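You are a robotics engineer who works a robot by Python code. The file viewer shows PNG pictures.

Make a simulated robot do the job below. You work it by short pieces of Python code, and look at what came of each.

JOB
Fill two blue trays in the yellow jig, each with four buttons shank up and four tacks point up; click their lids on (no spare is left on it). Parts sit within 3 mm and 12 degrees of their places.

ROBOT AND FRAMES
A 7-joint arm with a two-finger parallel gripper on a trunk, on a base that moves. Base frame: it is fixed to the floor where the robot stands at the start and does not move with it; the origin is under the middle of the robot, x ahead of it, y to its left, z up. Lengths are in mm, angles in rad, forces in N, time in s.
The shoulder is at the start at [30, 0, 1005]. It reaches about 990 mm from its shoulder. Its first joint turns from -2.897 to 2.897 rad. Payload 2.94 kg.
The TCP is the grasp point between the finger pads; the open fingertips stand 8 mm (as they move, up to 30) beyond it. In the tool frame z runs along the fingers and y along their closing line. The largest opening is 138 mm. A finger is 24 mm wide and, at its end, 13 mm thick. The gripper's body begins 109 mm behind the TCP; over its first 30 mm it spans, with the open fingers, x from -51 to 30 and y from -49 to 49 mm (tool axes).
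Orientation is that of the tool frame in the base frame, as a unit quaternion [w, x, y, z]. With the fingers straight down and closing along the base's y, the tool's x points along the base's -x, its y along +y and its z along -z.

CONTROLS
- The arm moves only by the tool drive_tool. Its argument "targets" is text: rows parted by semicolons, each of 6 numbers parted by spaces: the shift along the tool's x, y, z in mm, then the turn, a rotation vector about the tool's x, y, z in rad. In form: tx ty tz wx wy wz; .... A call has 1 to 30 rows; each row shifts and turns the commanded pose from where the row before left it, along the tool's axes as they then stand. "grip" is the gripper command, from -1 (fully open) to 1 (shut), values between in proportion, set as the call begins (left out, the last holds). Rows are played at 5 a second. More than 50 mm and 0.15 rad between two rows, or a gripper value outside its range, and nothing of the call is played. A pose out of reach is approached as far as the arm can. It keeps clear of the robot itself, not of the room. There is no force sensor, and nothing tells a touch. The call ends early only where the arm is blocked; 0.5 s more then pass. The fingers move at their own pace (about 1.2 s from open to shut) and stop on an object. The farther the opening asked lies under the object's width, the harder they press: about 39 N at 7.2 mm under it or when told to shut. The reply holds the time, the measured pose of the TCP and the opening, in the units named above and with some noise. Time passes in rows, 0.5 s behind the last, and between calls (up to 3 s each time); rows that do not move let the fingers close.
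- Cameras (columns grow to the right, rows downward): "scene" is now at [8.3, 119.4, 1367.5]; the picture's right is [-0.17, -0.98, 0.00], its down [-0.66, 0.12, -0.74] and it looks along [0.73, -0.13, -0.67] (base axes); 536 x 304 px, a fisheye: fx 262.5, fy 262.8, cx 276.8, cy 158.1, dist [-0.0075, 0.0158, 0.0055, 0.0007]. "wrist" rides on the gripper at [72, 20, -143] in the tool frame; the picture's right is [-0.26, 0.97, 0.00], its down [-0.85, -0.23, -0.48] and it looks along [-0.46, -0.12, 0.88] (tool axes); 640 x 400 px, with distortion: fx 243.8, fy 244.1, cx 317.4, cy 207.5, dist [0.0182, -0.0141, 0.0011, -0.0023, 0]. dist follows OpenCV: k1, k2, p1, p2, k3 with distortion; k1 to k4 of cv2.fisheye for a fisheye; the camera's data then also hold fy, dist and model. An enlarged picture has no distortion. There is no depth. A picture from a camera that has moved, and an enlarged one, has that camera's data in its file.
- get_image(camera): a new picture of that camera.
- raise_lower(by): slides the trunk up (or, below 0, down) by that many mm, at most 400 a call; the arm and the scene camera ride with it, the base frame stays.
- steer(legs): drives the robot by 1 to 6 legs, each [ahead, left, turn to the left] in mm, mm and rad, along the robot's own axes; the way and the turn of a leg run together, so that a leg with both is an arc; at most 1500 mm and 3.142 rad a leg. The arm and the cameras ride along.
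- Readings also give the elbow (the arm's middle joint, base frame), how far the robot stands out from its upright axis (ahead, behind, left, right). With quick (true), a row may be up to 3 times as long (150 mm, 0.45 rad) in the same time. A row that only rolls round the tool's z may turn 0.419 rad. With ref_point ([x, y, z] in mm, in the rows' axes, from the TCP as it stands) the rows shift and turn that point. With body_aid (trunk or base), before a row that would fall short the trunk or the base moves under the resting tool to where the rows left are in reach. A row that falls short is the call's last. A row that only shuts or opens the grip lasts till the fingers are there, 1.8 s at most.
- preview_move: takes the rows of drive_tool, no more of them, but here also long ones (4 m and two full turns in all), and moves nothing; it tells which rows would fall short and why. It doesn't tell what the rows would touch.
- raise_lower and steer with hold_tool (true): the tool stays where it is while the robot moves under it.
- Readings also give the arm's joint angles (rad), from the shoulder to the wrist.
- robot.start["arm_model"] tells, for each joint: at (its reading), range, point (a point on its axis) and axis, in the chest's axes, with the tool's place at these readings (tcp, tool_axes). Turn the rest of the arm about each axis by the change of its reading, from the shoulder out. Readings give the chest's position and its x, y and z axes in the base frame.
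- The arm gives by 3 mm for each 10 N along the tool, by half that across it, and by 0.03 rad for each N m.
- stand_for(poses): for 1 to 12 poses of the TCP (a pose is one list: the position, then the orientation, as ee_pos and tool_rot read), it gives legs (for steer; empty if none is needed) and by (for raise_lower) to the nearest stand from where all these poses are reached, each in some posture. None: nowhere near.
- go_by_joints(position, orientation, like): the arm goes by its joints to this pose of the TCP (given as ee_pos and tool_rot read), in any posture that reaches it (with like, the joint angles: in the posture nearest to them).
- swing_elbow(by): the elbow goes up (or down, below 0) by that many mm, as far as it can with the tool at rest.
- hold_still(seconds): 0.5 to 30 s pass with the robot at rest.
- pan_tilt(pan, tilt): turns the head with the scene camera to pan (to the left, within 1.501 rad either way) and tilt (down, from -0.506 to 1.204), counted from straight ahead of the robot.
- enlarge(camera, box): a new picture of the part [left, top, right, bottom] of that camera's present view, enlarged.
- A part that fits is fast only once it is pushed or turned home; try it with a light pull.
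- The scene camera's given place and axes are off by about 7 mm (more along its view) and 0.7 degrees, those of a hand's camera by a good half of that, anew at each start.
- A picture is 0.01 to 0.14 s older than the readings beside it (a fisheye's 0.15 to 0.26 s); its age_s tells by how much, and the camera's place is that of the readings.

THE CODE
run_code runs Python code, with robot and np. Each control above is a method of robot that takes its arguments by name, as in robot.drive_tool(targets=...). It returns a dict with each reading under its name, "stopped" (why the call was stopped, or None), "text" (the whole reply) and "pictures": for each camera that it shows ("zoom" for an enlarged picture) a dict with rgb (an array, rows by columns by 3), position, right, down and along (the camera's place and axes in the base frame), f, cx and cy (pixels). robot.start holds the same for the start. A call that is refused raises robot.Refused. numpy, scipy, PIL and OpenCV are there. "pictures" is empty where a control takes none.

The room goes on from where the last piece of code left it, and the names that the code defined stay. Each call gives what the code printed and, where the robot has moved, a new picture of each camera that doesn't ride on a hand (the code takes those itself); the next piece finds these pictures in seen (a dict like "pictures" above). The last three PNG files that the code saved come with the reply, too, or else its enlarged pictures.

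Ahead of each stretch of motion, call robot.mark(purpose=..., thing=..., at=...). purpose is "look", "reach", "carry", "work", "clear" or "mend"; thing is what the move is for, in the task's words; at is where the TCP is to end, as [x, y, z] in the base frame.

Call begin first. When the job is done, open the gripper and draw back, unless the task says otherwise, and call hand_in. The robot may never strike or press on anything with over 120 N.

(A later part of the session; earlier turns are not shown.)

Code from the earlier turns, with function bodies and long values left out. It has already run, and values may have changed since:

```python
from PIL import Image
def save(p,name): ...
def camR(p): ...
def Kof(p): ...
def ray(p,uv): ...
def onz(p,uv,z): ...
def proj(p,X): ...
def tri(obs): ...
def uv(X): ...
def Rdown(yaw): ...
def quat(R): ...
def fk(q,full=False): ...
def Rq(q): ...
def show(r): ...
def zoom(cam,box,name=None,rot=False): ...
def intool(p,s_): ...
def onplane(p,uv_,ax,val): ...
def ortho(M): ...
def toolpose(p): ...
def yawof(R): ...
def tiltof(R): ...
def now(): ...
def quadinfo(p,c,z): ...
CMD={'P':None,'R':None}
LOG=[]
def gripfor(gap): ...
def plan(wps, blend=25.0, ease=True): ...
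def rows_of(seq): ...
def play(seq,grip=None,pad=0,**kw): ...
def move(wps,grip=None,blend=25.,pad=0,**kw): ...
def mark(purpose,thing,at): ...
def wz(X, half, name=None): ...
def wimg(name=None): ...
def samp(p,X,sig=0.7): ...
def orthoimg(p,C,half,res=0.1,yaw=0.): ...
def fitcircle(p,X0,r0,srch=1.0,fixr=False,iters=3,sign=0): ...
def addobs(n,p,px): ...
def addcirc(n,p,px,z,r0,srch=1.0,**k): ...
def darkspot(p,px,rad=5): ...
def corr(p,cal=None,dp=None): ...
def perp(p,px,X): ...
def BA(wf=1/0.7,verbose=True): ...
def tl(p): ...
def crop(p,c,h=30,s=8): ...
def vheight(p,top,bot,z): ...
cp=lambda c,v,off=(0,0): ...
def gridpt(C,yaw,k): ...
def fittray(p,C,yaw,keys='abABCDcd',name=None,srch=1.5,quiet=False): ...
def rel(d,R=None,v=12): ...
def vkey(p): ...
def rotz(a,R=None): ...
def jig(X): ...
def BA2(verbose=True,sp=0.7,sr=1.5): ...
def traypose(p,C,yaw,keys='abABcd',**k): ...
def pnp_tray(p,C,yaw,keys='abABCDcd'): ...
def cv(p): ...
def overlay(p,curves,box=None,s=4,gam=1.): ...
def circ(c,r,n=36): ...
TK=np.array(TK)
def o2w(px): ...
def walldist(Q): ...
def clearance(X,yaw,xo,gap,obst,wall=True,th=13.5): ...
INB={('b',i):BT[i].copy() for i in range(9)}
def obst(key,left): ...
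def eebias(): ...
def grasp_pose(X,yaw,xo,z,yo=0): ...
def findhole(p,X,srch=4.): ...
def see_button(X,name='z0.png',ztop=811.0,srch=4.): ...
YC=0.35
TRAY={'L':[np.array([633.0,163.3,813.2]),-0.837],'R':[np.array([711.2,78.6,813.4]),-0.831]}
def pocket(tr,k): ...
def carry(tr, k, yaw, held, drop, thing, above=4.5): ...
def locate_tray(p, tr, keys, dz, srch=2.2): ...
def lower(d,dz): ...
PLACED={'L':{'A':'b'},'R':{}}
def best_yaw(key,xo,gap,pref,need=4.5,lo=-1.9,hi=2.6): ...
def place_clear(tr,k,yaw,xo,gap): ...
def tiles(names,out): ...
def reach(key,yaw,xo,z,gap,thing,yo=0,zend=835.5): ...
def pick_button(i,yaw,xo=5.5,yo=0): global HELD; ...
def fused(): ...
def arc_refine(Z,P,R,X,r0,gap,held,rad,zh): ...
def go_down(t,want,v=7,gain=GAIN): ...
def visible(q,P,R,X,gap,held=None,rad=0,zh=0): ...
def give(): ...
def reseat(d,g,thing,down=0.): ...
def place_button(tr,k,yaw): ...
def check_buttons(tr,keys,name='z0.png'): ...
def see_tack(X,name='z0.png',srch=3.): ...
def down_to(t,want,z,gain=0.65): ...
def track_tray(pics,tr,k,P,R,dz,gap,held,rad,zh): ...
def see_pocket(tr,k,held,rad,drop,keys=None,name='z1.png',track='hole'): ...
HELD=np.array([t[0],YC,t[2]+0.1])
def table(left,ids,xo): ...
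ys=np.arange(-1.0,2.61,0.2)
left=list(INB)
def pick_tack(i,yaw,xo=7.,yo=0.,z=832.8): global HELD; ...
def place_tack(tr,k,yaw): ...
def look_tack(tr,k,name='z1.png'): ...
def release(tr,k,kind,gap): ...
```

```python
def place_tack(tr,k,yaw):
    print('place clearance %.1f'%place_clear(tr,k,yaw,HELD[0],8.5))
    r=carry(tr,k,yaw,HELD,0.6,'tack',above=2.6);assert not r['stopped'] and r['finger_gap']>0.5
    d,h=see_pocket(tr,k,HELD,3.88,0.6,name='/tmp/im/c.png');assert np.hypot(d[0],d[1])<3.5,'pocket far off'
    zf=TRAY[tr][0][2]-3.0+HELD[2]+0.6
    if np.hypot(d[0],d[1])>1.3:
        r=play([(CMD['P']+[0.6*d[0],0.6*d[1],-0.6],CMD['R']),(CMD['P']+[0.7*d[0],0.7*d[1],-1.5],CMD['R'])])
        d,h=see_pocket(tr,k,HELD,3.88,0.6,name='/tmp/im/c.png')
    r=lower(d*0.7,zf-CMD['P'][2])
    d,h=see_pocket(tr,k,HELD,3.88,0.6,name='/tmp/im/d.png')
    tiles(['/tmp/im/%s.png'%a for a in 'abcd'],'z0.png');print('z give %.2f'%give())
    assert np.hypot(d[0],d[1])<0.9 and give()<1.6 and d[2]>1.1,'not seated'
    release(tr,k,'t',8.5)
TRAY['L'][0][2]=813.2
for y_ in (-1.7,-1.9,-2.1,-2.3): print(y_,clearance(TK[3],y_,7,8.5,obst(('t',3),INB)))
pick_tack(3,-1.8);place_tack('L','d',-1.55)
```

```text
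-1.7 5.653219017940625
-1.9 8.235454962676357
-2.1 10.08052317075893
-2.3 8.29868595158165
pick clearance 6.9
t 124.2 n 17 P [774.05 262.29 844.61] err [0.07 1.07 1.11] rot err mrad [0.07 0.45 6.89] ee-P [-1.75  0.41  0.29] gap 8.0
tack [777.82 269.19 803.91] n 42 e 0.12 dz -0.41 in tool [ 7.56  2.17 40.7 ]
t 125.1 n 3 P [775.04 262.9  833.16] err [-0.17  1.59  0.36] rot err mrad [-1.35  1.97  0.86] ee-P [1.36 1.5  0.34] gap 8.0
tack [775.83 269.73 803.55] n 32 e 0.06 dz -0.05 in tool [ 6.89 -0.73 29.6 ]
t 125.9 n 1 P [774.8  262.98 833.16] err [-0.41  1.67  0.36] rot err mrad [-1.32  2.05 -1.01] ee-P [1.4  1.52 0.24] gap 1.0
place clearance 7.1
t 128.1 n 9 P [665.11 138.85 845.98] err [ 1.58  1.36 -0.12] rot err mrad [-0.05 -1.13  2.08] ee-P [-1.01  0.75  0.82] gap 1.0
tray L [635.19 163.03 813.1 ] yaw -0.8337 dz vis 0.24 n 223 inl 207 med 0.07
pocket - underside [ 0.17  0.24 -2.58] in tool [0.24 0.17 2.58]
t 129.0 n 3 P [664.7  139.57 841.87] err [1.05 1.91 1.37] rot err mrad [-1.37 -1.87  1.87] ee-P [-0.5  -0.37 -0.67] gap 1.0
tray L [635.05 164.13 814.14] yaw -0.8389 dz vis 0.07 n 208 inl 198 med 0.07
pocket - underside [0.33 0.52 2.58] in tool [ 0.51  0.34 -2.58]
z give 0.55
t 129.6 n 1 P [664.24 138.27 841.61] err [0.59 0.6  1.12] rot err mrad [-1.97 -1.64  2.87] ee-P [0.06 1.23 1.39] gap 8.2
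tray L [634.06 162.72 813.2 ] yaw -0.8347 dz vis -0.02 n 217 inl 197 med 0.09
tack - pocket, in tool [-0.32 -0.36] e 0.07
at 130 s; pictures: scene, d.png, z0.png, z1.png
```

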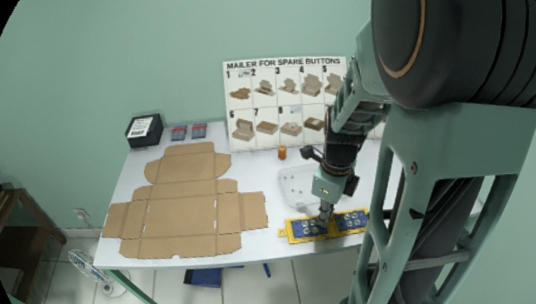

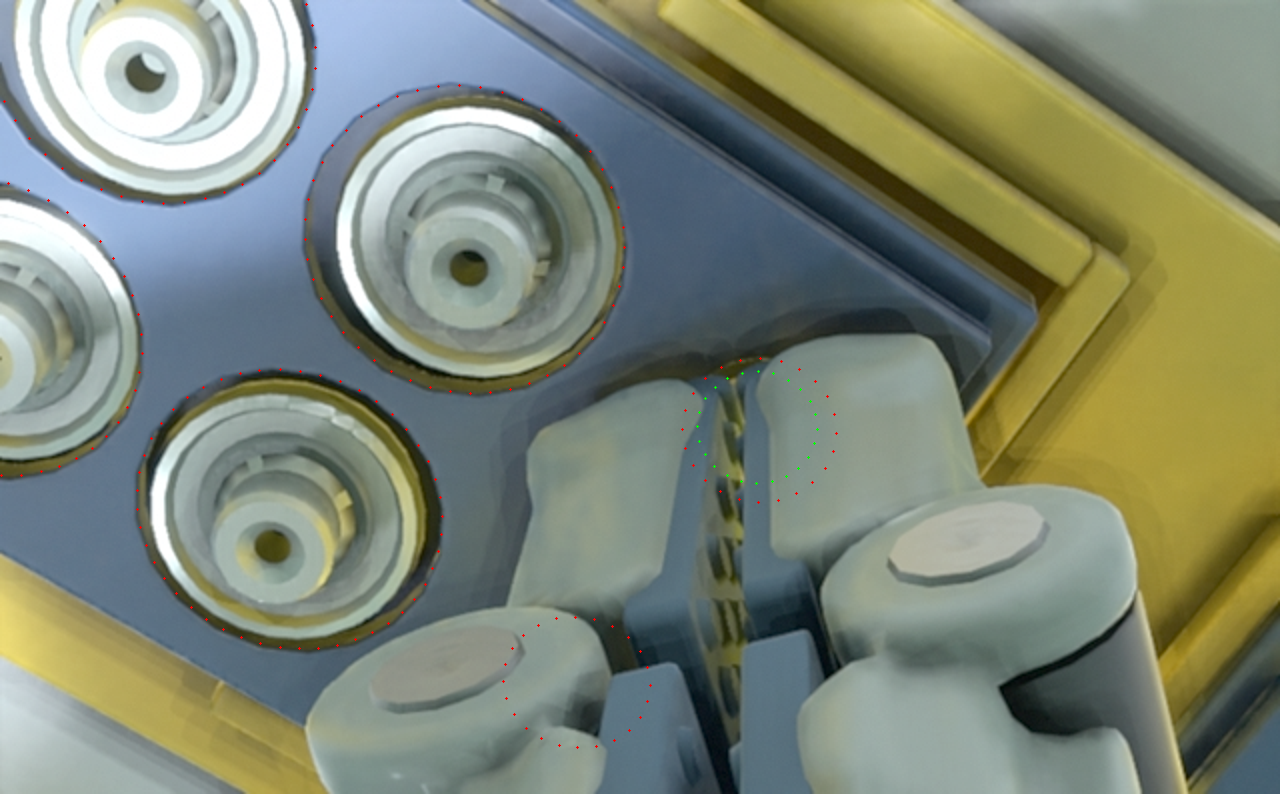

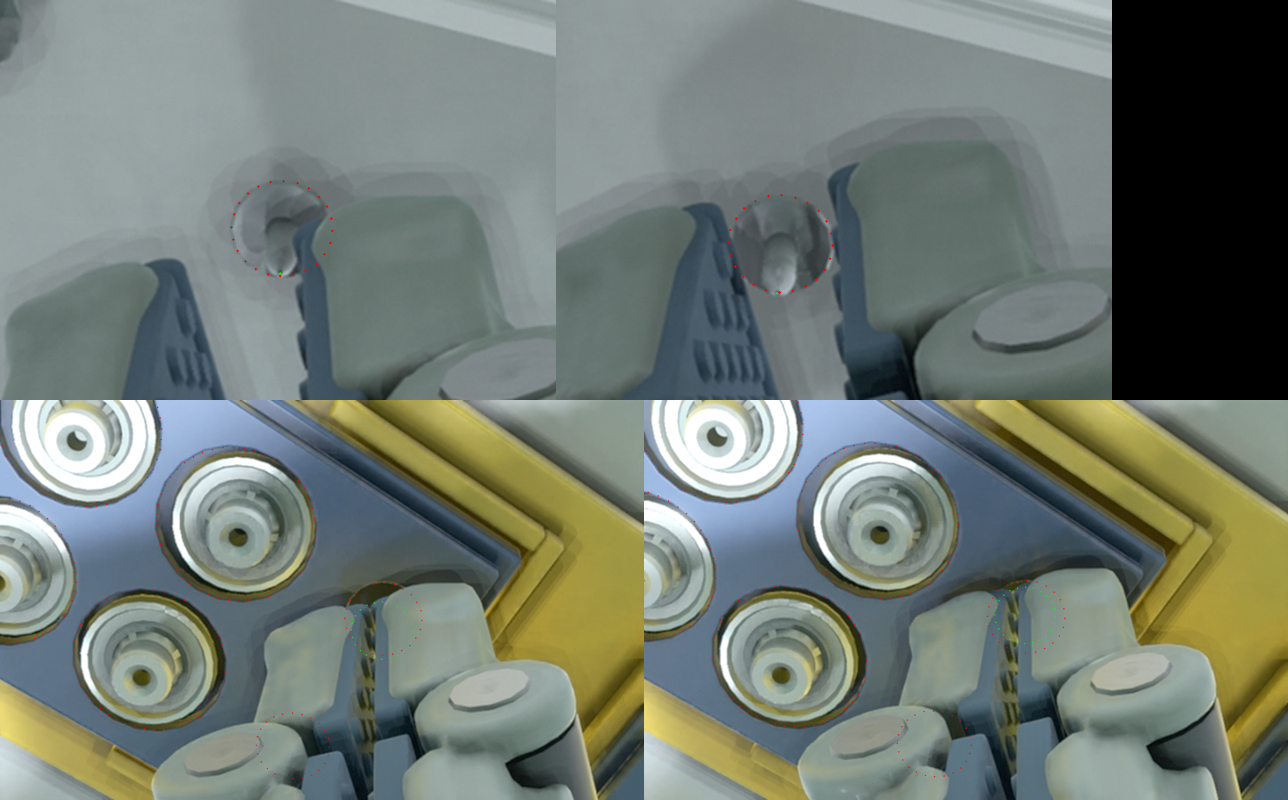

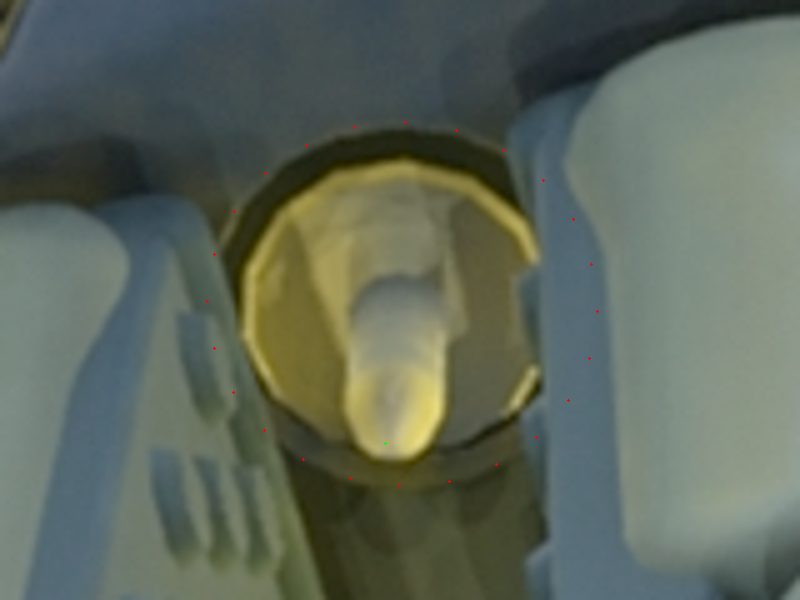

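```python
key=('t',4)
opts=[(clearance(TK[4]-Rdown(y_)[:,1]*yo,y_,7.3,8.5,obst(key,INB)),y_,yo) for y_ in (-2.25,-2.3,-2.35) for yo in (-0.7,0.7)];print(opts)
_,yaw,yo=max(opts)
P_,R_=grasp_pose(TK[4],yaw,7.3,833)
print(robot.preview_move(targets='; '.join(rows_of([(CMD['P']+[0,0,28],CMD['R']),(P_+[0,0,35],R_),(P_,R_)])))['text'])
TRAY['L'][0][:2]=[633.6,162.6]
pick_tack(4,yaw,7.3,yo);place_tack('L','c',-1.65)
```

```text
[(np.float64(3.3063339359718533), -2.25, -0.7), (np.float64(1.9063339359718796), -2.25, 0.7), (np.float64(3.4536921765838073), -2.3, -0.7), (np.float64(2.0536921765838194), -2.3, 0.7), (np.float64(3.546052646055678), -2.35, -0.7), (np.float64(2.146052646055736), -2.35, 0.7)]
every row is in reach
pick clearance 3.5
t 132.1 n 10 P [758.74 287.21 843.54] err [ 0.79 -0.01  0.04] rot err mrad [-4.24 -1.78  0.23] ee-P [-0.84  0.09  0.46] gap 8.2
tack [764.38 293.42 803.36] n 55 e 0.16 dz 0.14 in tool [ 8.46 -0.52 40.16]
t 133.0 n 3 P [757.46 288.2  832.31] err [-0.94  0.38 -0.49] rot err mrad [-1.89  0.55 -3.79] ee-P [ 0.24 -0.4   0.59] gap 8.2
tack [762.82 293.64 803.07] n 37 e 0.06 dz 0.43 in tool [ 7.69 -0.06 29.22]
t 133.8 n 1 P [757.38 288.36 832.78] err [-1.02  0.54 -0.02] rot err mrad [-1.44  0.4  -3.73] ee-P [ 0.22 -0.36  0.62] gap 1.0
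place clearance 6.3
t 136.1 n 10 P [647.98 122.3  846.71] err [1.28 0.35 0.99] rot err mrad [-2.86  0.48  4.06] ee-P [-0.08  0.3   0.59] gap 1.0
tray L [634.57 162.74 813.97] yaw -0.8369 dz vis 0.52 n 262 inl 217 med 0.10
pocket - underside [-0.4   1.02 -2.8 ] in tool [ 0.99 -0.47  2.8 ]
t 137.2 n 3 P [646.87 124.69 841.95] err [0.45 2.04 1.83] rot err mrad [ 1.74 -0.93  2.49] ee-P [ 1.03 -0.99 -0.55] gap 1.0
tray L [634.12 164.51 814.09] yaw -0.8334 dz vis -0.16 n 241 inl 229 med 0.07
pocket - underside [0.33 0.31 2.04] in tool [ 0.34  0.3  -2.04]
z give 1.09
t 137.7 n 1 P [647.17 124.69 842.13] err [0.75 2.03 2.  ] rot err mrad [ 3.18 -2.02  3.06] ee-P [ 0.93 -0.99 -0.53] gap 7.8
tray L [634.14 164.51 814.07] yaw -0.8327 dz vis -0.24 n 251 inl 233 med 0.07
tack - pocket, in tool [-0.5  -0.29] e 0.08
at 138 s; pictures: scene, d.png, z0.png, z1.png
```

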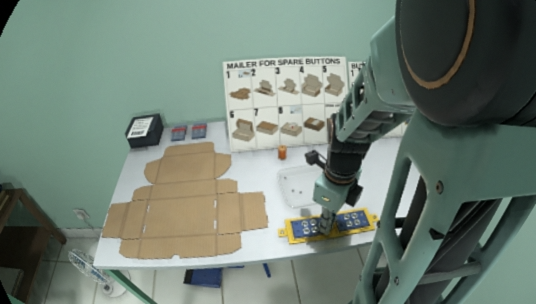

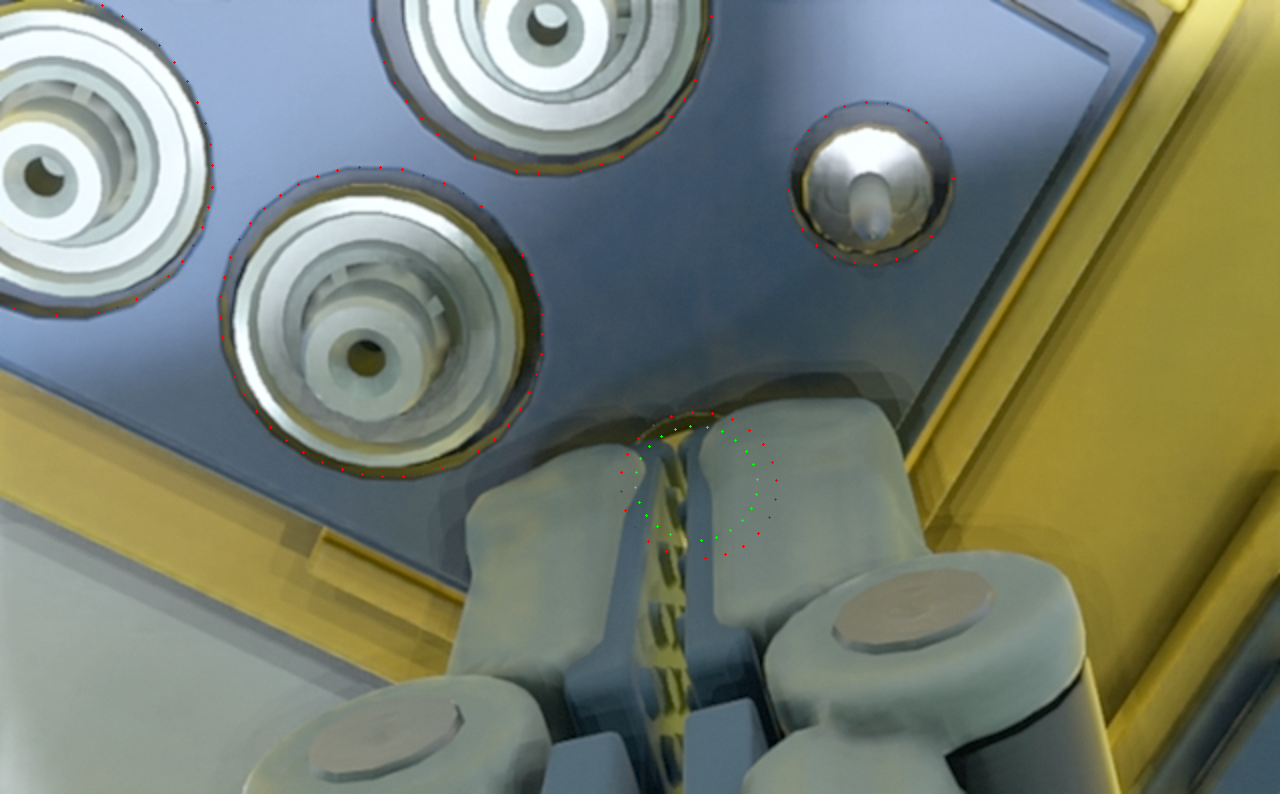

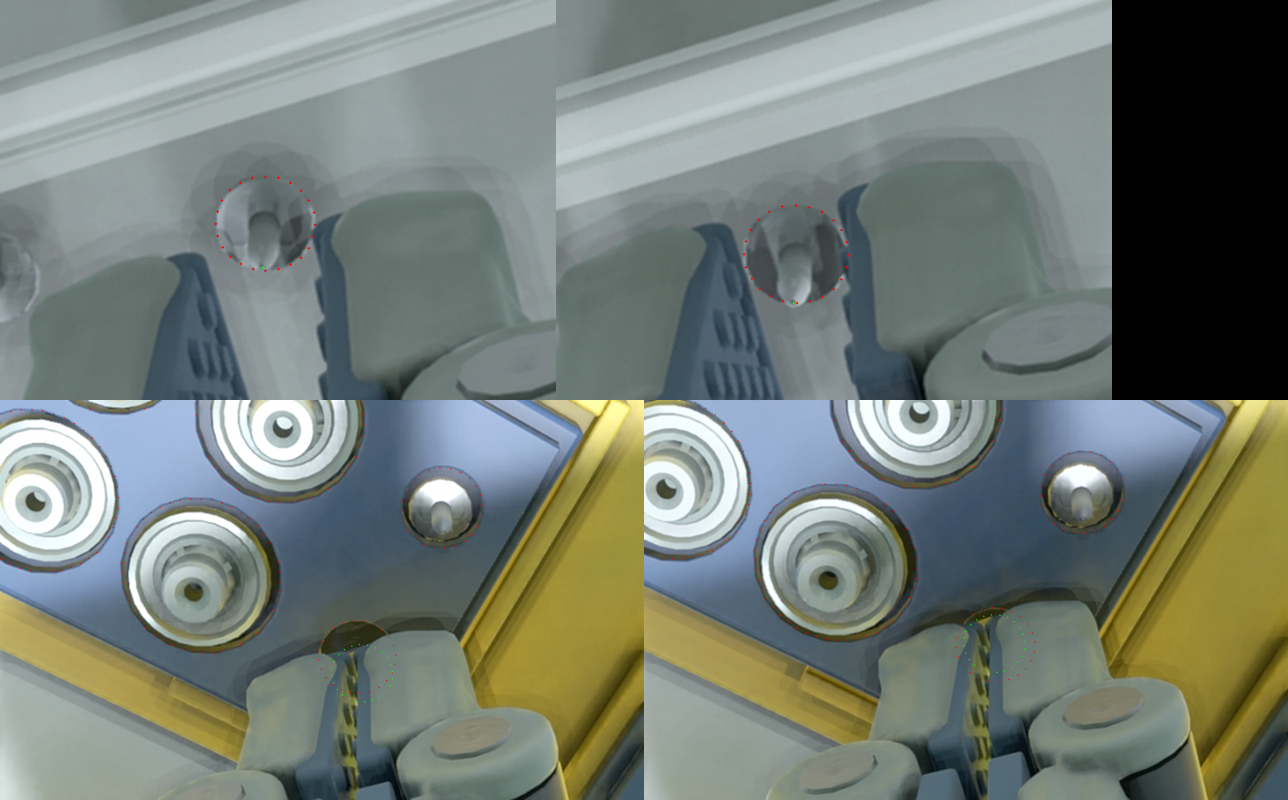

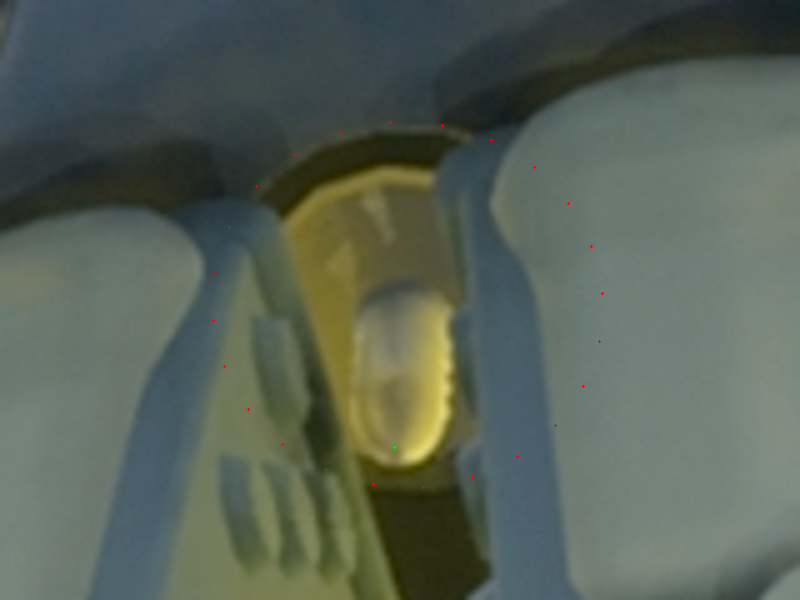

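```python
look_tack('L','c','z2.png')
yaw,c=best_yaw(('t',1),7,8.5,-0.2,need=5)
```

```text
tray L [634.14 164.51 814.07] yaw -0.8327 dz vis -0.24 n 252 inl 233 med 0.07
tack - pocket, in tool [-0.48 -0.23] e 0.09
('t', 1) yaw -0.25 clearance 5.5
at 138 s; pictures: z2.png
```

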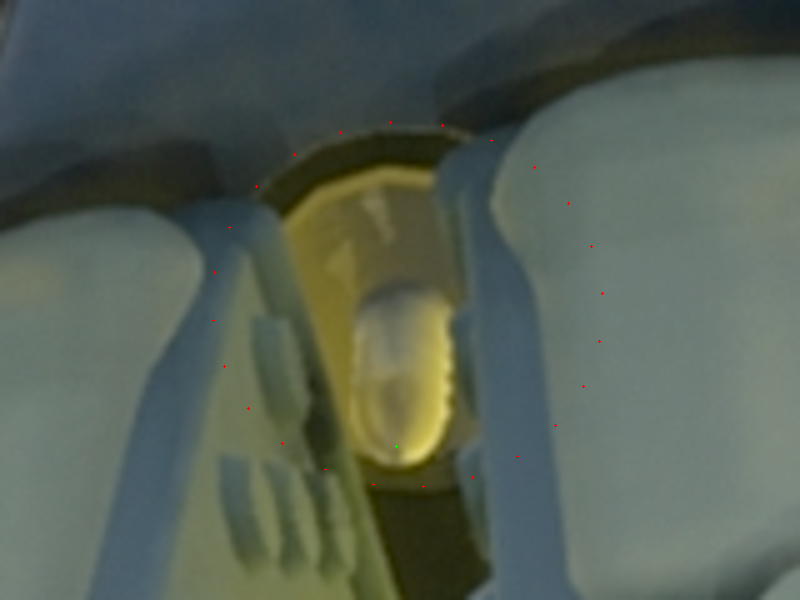

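```python
TRAY['L'][0][:2]=[633.5,162.8]
pick_tack(1,-0.25);place_tack('L','a',1.5)
```

```text
pick clearance 5.7
t 141.1 n 15 P [731.   242.99 843.86] err [-1.26  1.91  0.36] rot err mrad [-1.2  -1.8   0.75] ee-P [2.3  1.11 1.44] gap 7.8
tack [725.02 243.83 803.15] n 45 e 0.10 dz 0.35 in tool [ 6.08 -0.63 40.7 ]
t 142.0 n 3 P [733.15 241.78 834.91] err [0.47 1.47 2.11] rot err mrad [-3.12 -2.99  0.21] ee-P [-0.55 -0.28 -1.71] gap 7.8
tack [726.04 243.85 805.09] n 38 e 0.09 dz -1.59 in tool [ 7.51  0.32 29.79]
t 143.2 n 1 P [733.07 241.7  835.01] err [0.39 1.39 2.21] rot err mrad [-2.92 -3.15  0.17] ee-P [-0.57 -0.2  -1.71] gap 1.3
place clearance 6.3
t 147.1 n 17 P [603.66 186.39 847.36] err [-0.38  0.3   1.07] rot err mrad [ 2.01  3.45 -0.18] ee-P [-0.56  1.31 -0.26] gap 1.3
tray L [634.4  161.98 814.31] yaw -0.8342 dz vis 0.52 n 215 inl 183 med 0.08
pocket - underside [ 1.4   0.05 -2.54] in tool [-0.15 -1.41  2.54]
t 147.6 n 2 P [606.24 186.44 844.61] err [ 1.21  0.32 -0.18] rot err mrad [3.63 1.87 0.49] ee-P [-0.24  0.86  1.69] gap 1.3
tray L [634.85 162.33 812.92] yaw -0.8331 dz vis 0.41 n 210 inl 182 med 0.07
pocket - underside [-0.79  0.27 -1.17] in tool [-0.21  0.8   1.18]
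t 148.5 n 3 P [604.35 188.2  842.15] err [-0.12  1.89  1.46] rot err mrad [ 2.11  0.11 -0.32] ee-P [-0.55 -0.6  -0.15] gap 1.3
tray L [634.22 163.8  814.2 ] yaw -0.8304 dz vis 0.28 n 198 inl 173 med 0.06
pocket - underside [ 0.38 -0.05  2.56] in tool [ 0.02 -0.38 -2.56]
z give 0.98
t 149.1 n 1 P [605.97 187.36 842.59] err [1.49 1.05 1.9 ] rot err mrad [2.86 0.31 1.86] ee-P [-0.67  0.04  0.31] gap 8.1
tray L [635.15 162.31 814.17] yaw -0.8300 dz vis 0.20 n 207 inl 185 med 0.07
tack - pocket, in tool [-0.01  0.06] e 0.06
at 149 s; pictures: scene, d.png, z0.png, z1.png
```

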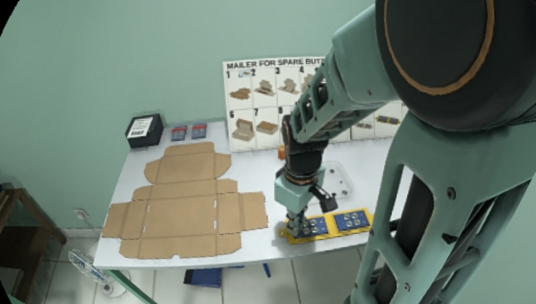

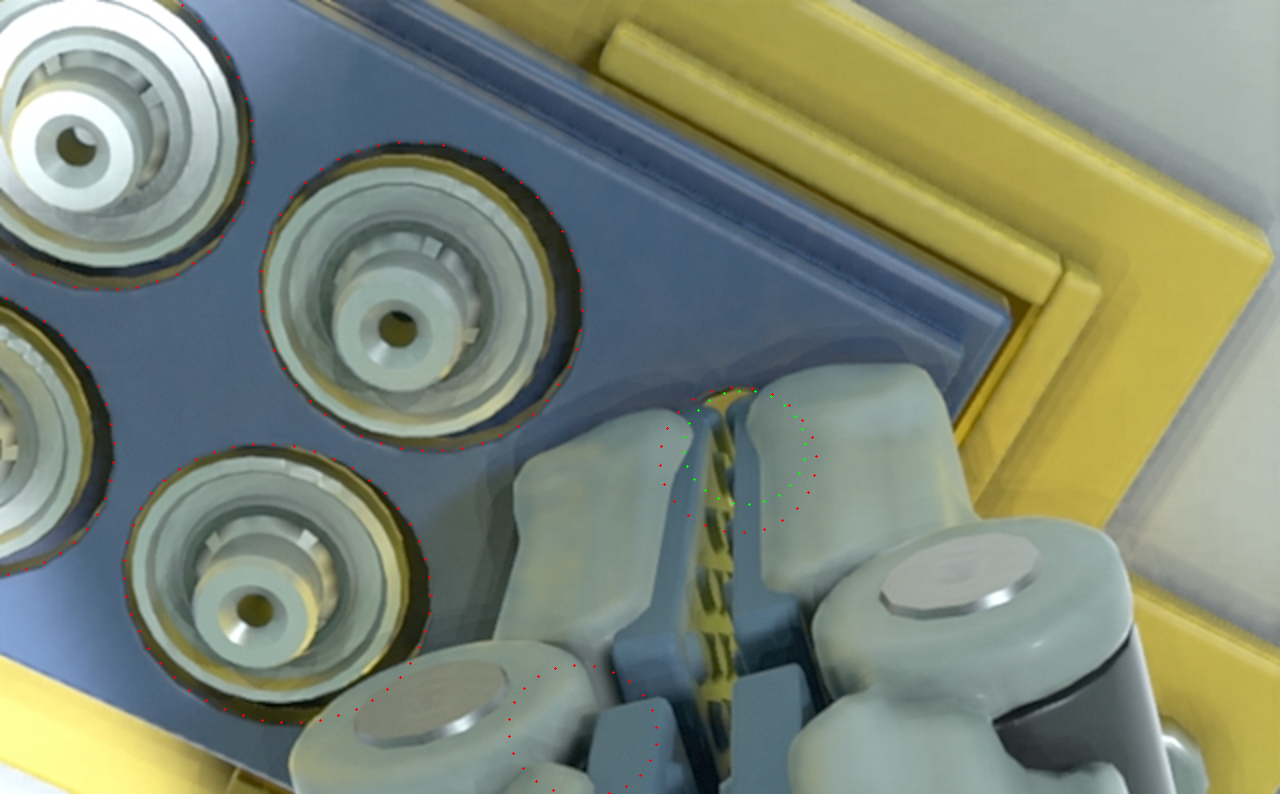

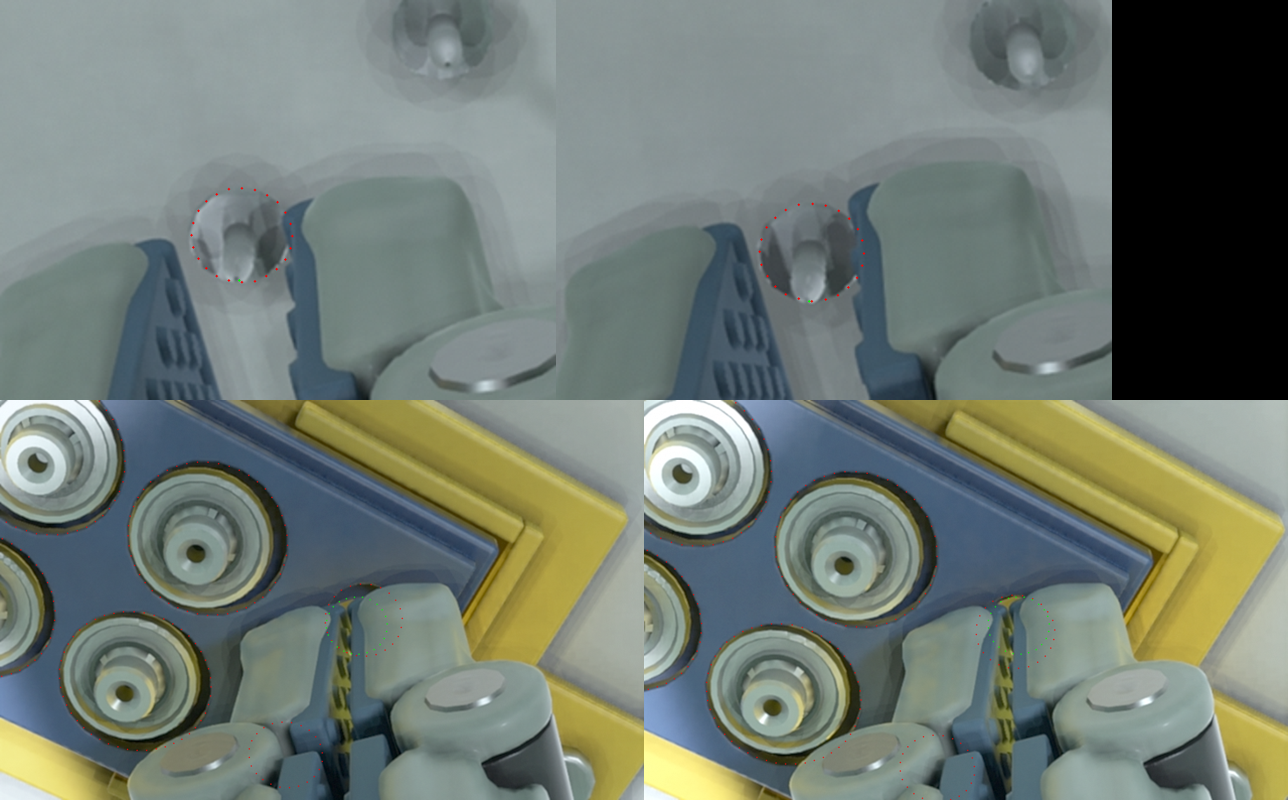

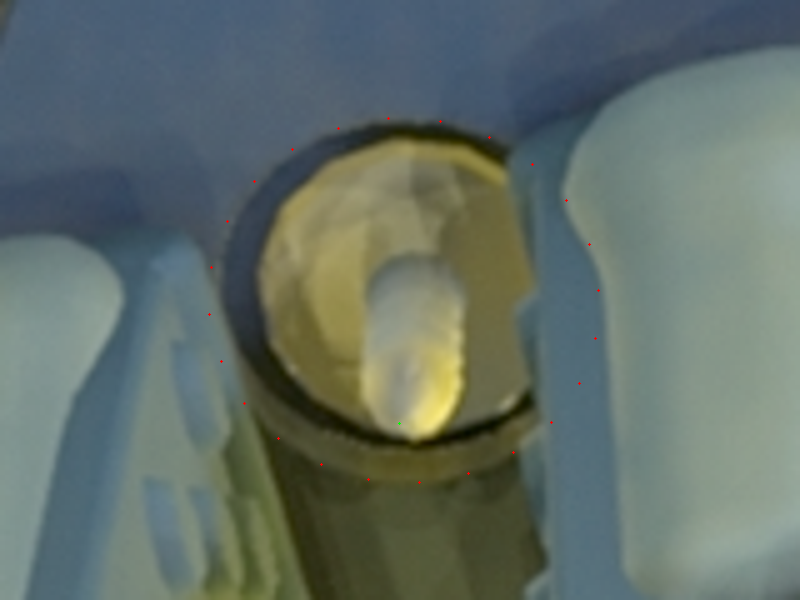

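```python
TRAY['L'][0][:2]=[633.9,162.7];TRAY['L'][1]=-0.832
yaw,c=best_yaw(('t',0),7,8.5,1.3,need=5)
pick_tack(0,yaw);place_tack('L','b',1.5)
```

```text
('t', 0) yaw 0.90 clearance 5.5
pick clearance 5.7
t 151.3 n 9 P [723.7 270.1 844.5] err [0.89 0.51 1.  ] rot err mrad [ 1.63 -2.09 -1.75] ee-P [-0.4  0.8  1. ] gap 8.1
tack [719.79 264.85 803.6 ] n 46 e 0.10 dz -0.10 in tool [ 6.64 -0.18 40.88]
t 152.2 n 3 P [722.97 269.59 834.19] err [-0.25  0.04  1.39] rot err mrad [ 2.97 -1.01 -0.05] ee-P [ 0.13  0.51 -1.09] gap 8.1
tack [717.98 264.01 804.54] n 42 e 0.11 dz -1.04 in tool [ 7.55  0.41 29.63]
t 153.0 n 1 P [722.88 269.5  834.4 ] err [-0.34 -0.05  1.6 ] rot err mrad [ 3.05 -1.08 -0.06] ee-P [ 0.22  0.5  -1.1 ] gap 1.3
place clearance 6.3
t 155.2 n 9 P [620.77 201.82 847.64] err [0.07 1.01 1.51] rot err mrad [5.25 1.33 2.65] ee-P [0.23 0.88 0.16] gap 1.3
tray L [633.82 162.3  813.98] yaw -0.8327 dz vis 0.14 n 253 inl 231 med 0.09
pocket - underside [-0.11 -0.36 -3.29] in tool [0.38 0.08 3.29]
t 156.2 n 3 P [620.71 202.44 842.64] err [0.09 1.88 2.11] rot err mrad [ 6.03 -0.45  2.85] ee-P [-1.01 -0.04 -0.54] gap 1.3
tray L [634.5  163.1  814.12] yaw -0.8313 dz vis -0.24 n 234 inl 214 med 0.06
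pocket - underside [ 0.53 -0.22  1.86] in tool [ 0.17 -0.54 -1.86]
z give 1.38
t 157.0 n 1 P [620.59 202.42 842.43] err [-0.02  1.86  1.9 ] rot err mrad [ 5.93 -0.38  2.86] ee-P [-0.99 -0.12 -0.43] gap 8.4
tray L [634.56 163.25 813.97] yaw -0.8307 dz vis -0.26 n 247 inl 221 med 0.06
tack - pocket, in tool [0.26 0.45] e 0.07
at 157 s; pictures: scene, d.png, z0.png, z1.png
```

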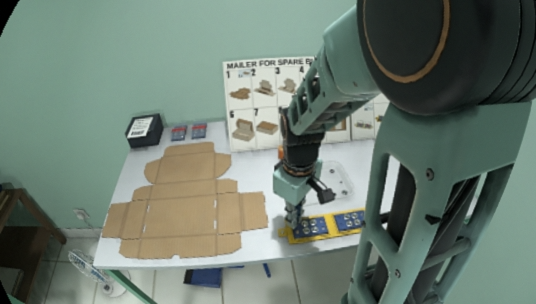

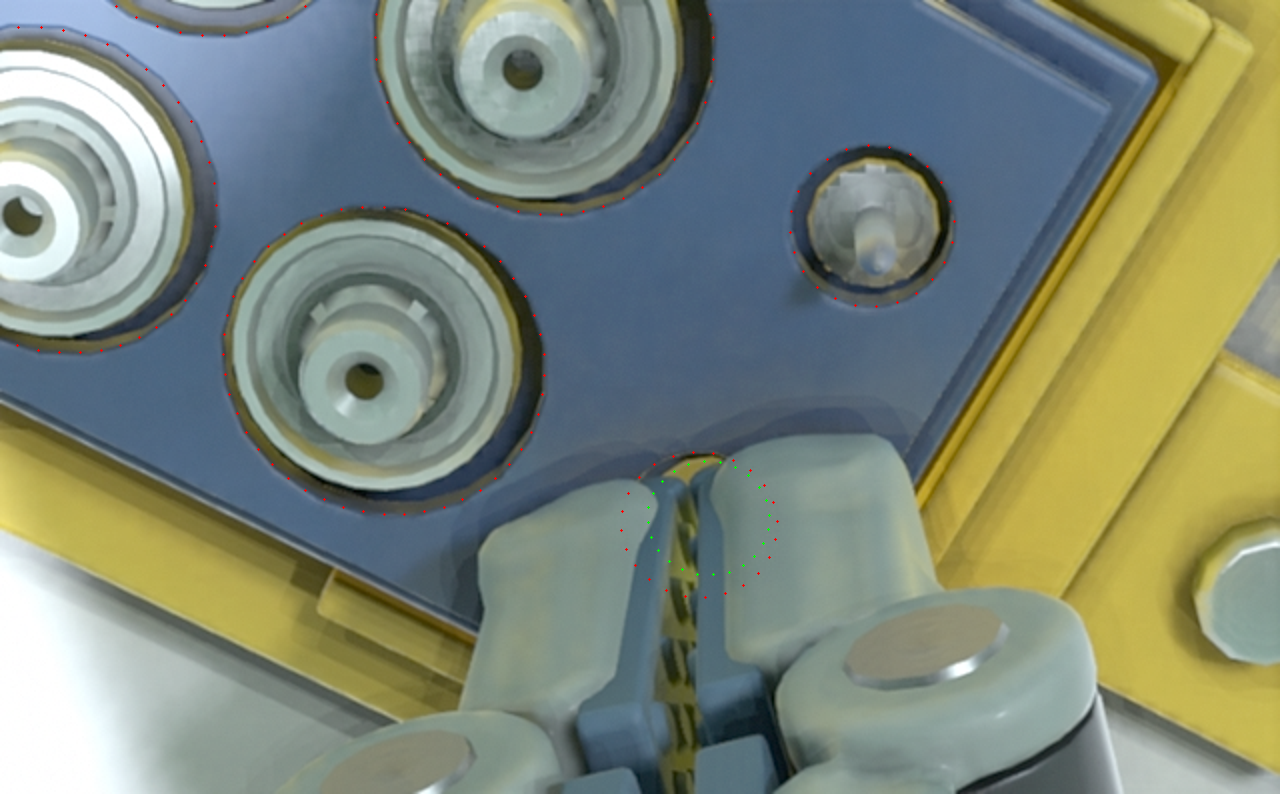

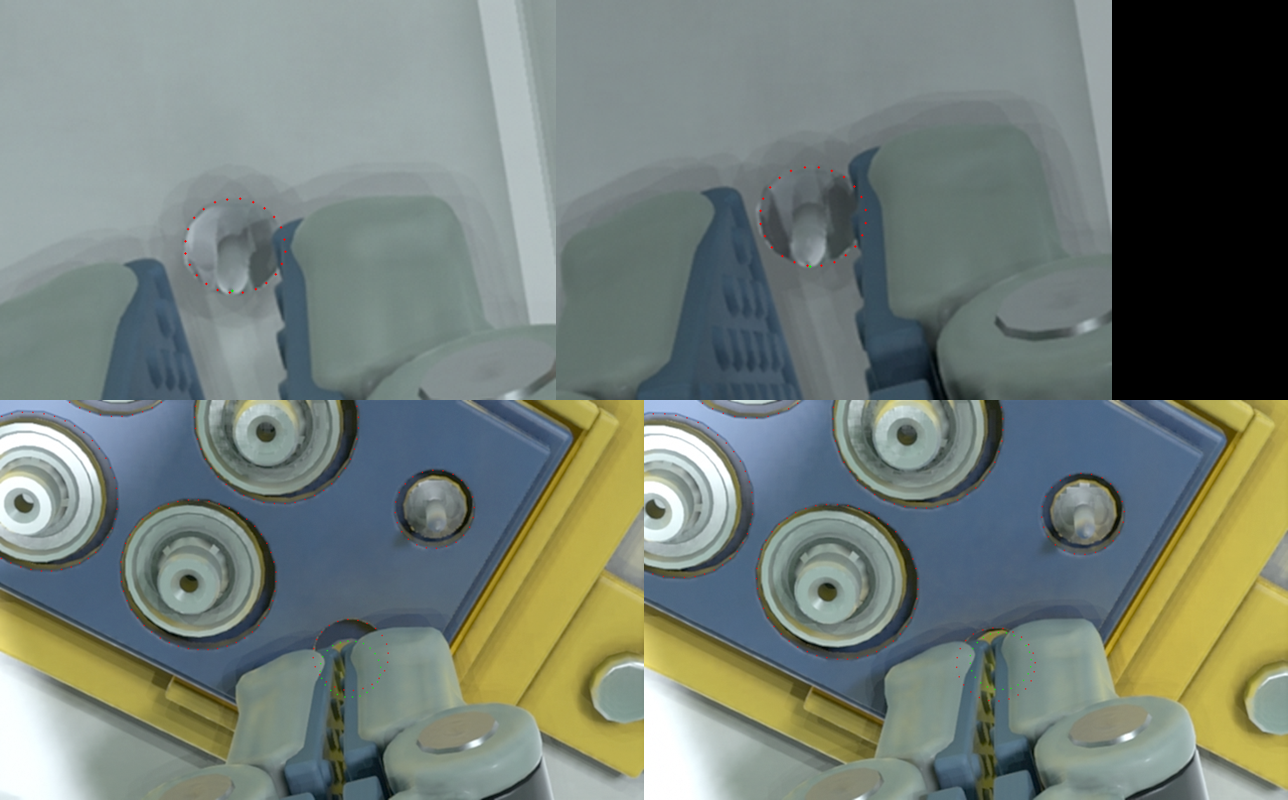

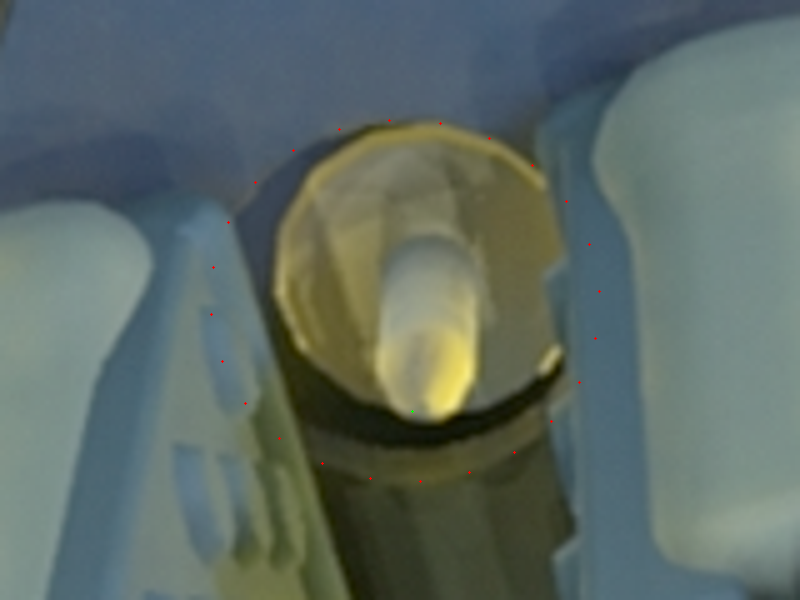

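```python
yaw,c=best_yaw(('t',6),7,8.5,1.5,need=6)
pick_tack(6,yaw);place_tack('R','a',1.5)
```

```text
('t', 6) yaw 1.50 clearance 14.8
pick clearance 14.9
t 159.1 n 8 P [763.49 214.59 845.61] err [-0.49  1.91  2.11] rot err mrad [4.59 0.49 1.2 ] ee-P [-0.99  0.21 -1.01] gap 8.4
tack [764.06 205.79 804.84] n 60 e 0.16 dz -1.34 in tool [ 8.93 -1.22 40.73]
t 160.0 n 3 P [764.48 211.39 833.08] err [-0.42  0.04  0.28] rot err mrad [ 3.79 -0.46  1.86] ee-P [-0.28  2.21  0.32] gap 8.4
tack [763.92 204.74 803.52] n 38 e 0.10 dz -0.02 in tool [ 6.79  0.1  29.53]
t 160.7 n 1 P [764.47 211.29 833.08] err [-0.43 -0.07  0.28] rot err mrad [ 3.77 -0.4   1.89] ee-P [-0.27  2.31  0.22] gap 1.6
place clearance 5.5
t 162.6 n 8 P [681.69 101.92 847.91] err [0.32 1.67 1.68] rot err mrad [6.23 1.2  1.16] ee-P [ 0.71 -0.32 -0.91] gap 1.6
tray R [711.51  77.99 814.4 ] yaw -0.8310 dz vis -0.10 n 215 inl 198 med 0.06
pocket - underside [ 0.31 -0.42 -3.24] in tool [ 0.42 -0.34  3.23]
t 163.6 n 3 P [682.63 102.11 841.8 ] err [1.04 2.15 1.16] rot err mrad [4.64 1.27 1.87] ee-P [-1.83 -0.21 -0.2 ] gap 1.6
tray R [712.64  78.43 814.19] yaw -0.8275 dz vis 0.18 n 197 inl 183 med 0.05
pocket - underside [ 0.44 -0.22  2.66] in tool [ 0.17 -0.45 -2.66]
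z give 0.65
t 164.2 n 1 P [682.54 102.1  842.19] err [0.95 2.14 1.56] rot err mrad [4.52 1.14 2.01] ee-P [-1.84 -0.3  -0.19] gap 7.8
tray R [712.71  78.43 814.35] yaw -0.8275 dz vis 0.16 n 194 inl 180 med 0.06
tack - pocket, in tool [0.17 0.26] e 0.07
at 164 s; pictures: scene, d.png, z0.png, z1.png
```

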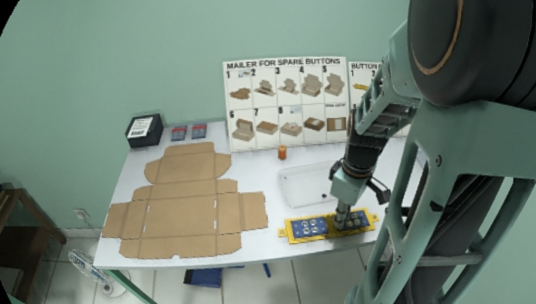

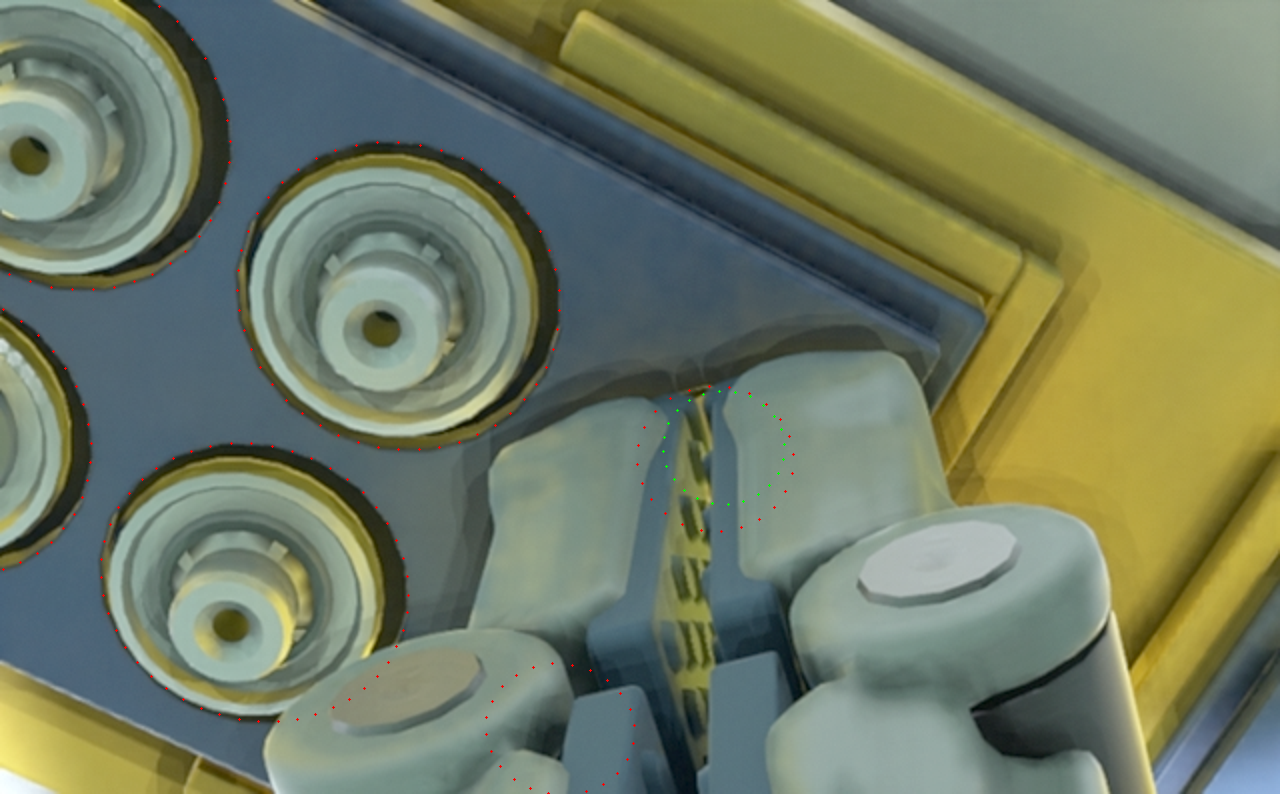

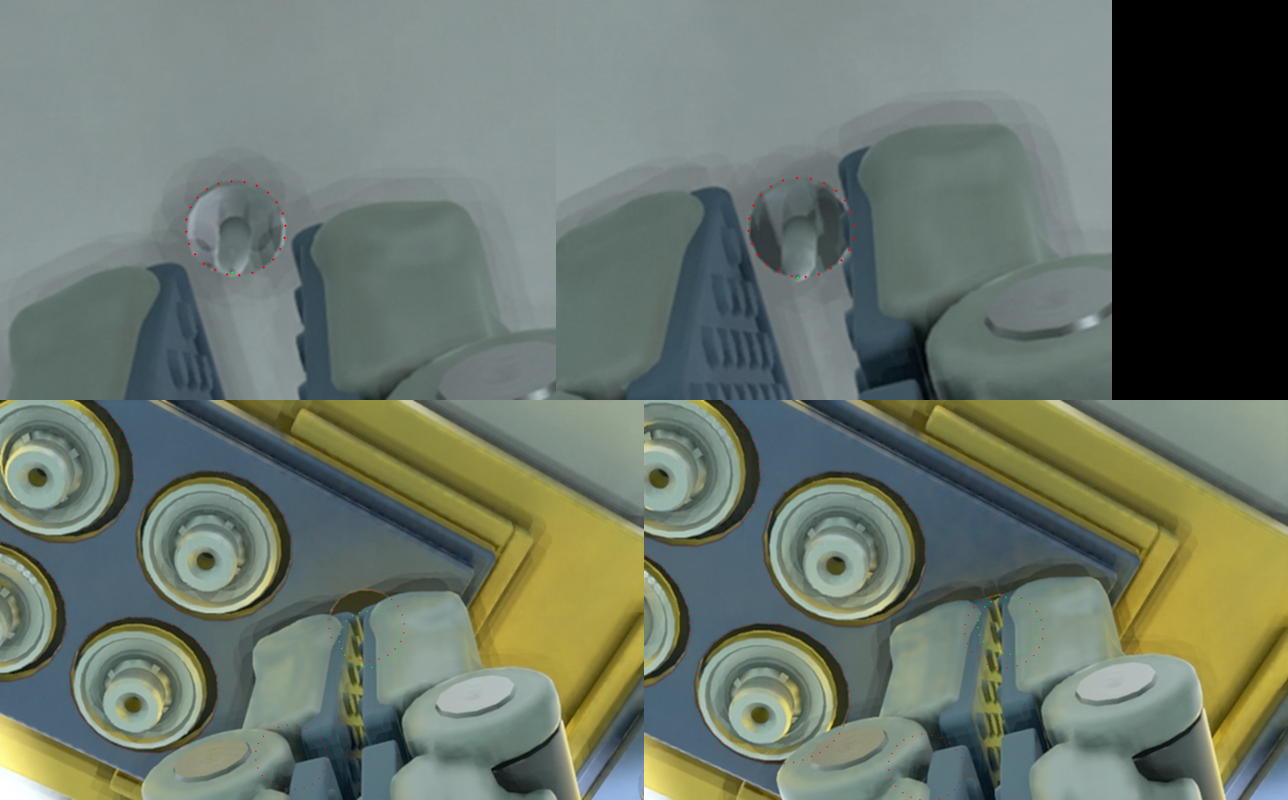

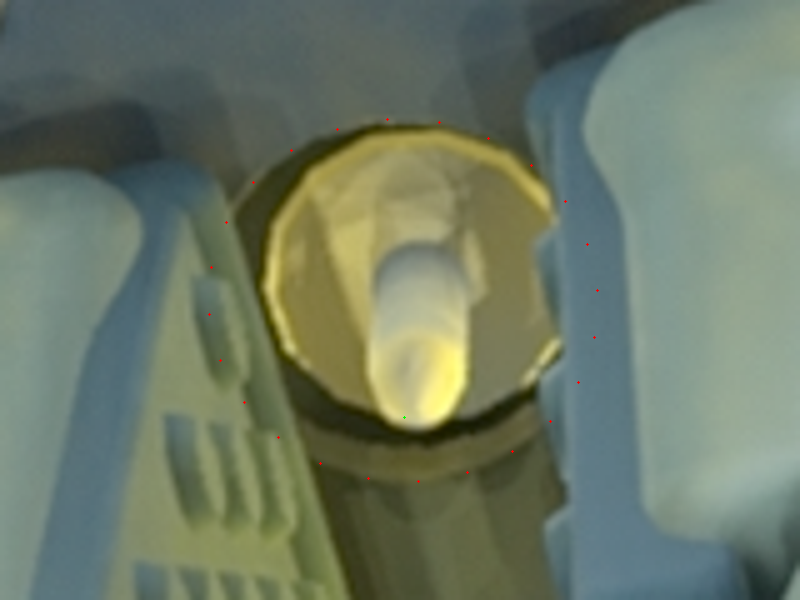

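```python
TRAY['R'][0][:2]=[711.5,77.6]
key=('t',8);xo=8.3;yaw=2.39
r=reach(key,yaw,xo,843.5,8.5,'tack',zend=833)
c,t=see_tack(INB[key],'z0.png')
Z=wz(c,54);P,R=now()
Image.fromarray(overlay(corr(Z),[(np.array([P+R@[a,b,t[2]-3] for a in(-12,12) for b in np.arange(-17,17.1,1)]),(255,0,0))],None,2,0.8)).save('z1.png')
```

```text
t 166.7 n 11 P [821.26 167.34 845.71] err [1.54 1.19 2.21] rot err mrad [0.07 0.02 6.16] ee-P [-0.06 -0.24 -0.21] gap 7.8
tack [826.47 161.05 804.59] n 46 e 0.08 dz -1.09 in tool [ 8.1   1.09 41.12]
at 167 s; pictures: scene, z0.png, z1.png
```

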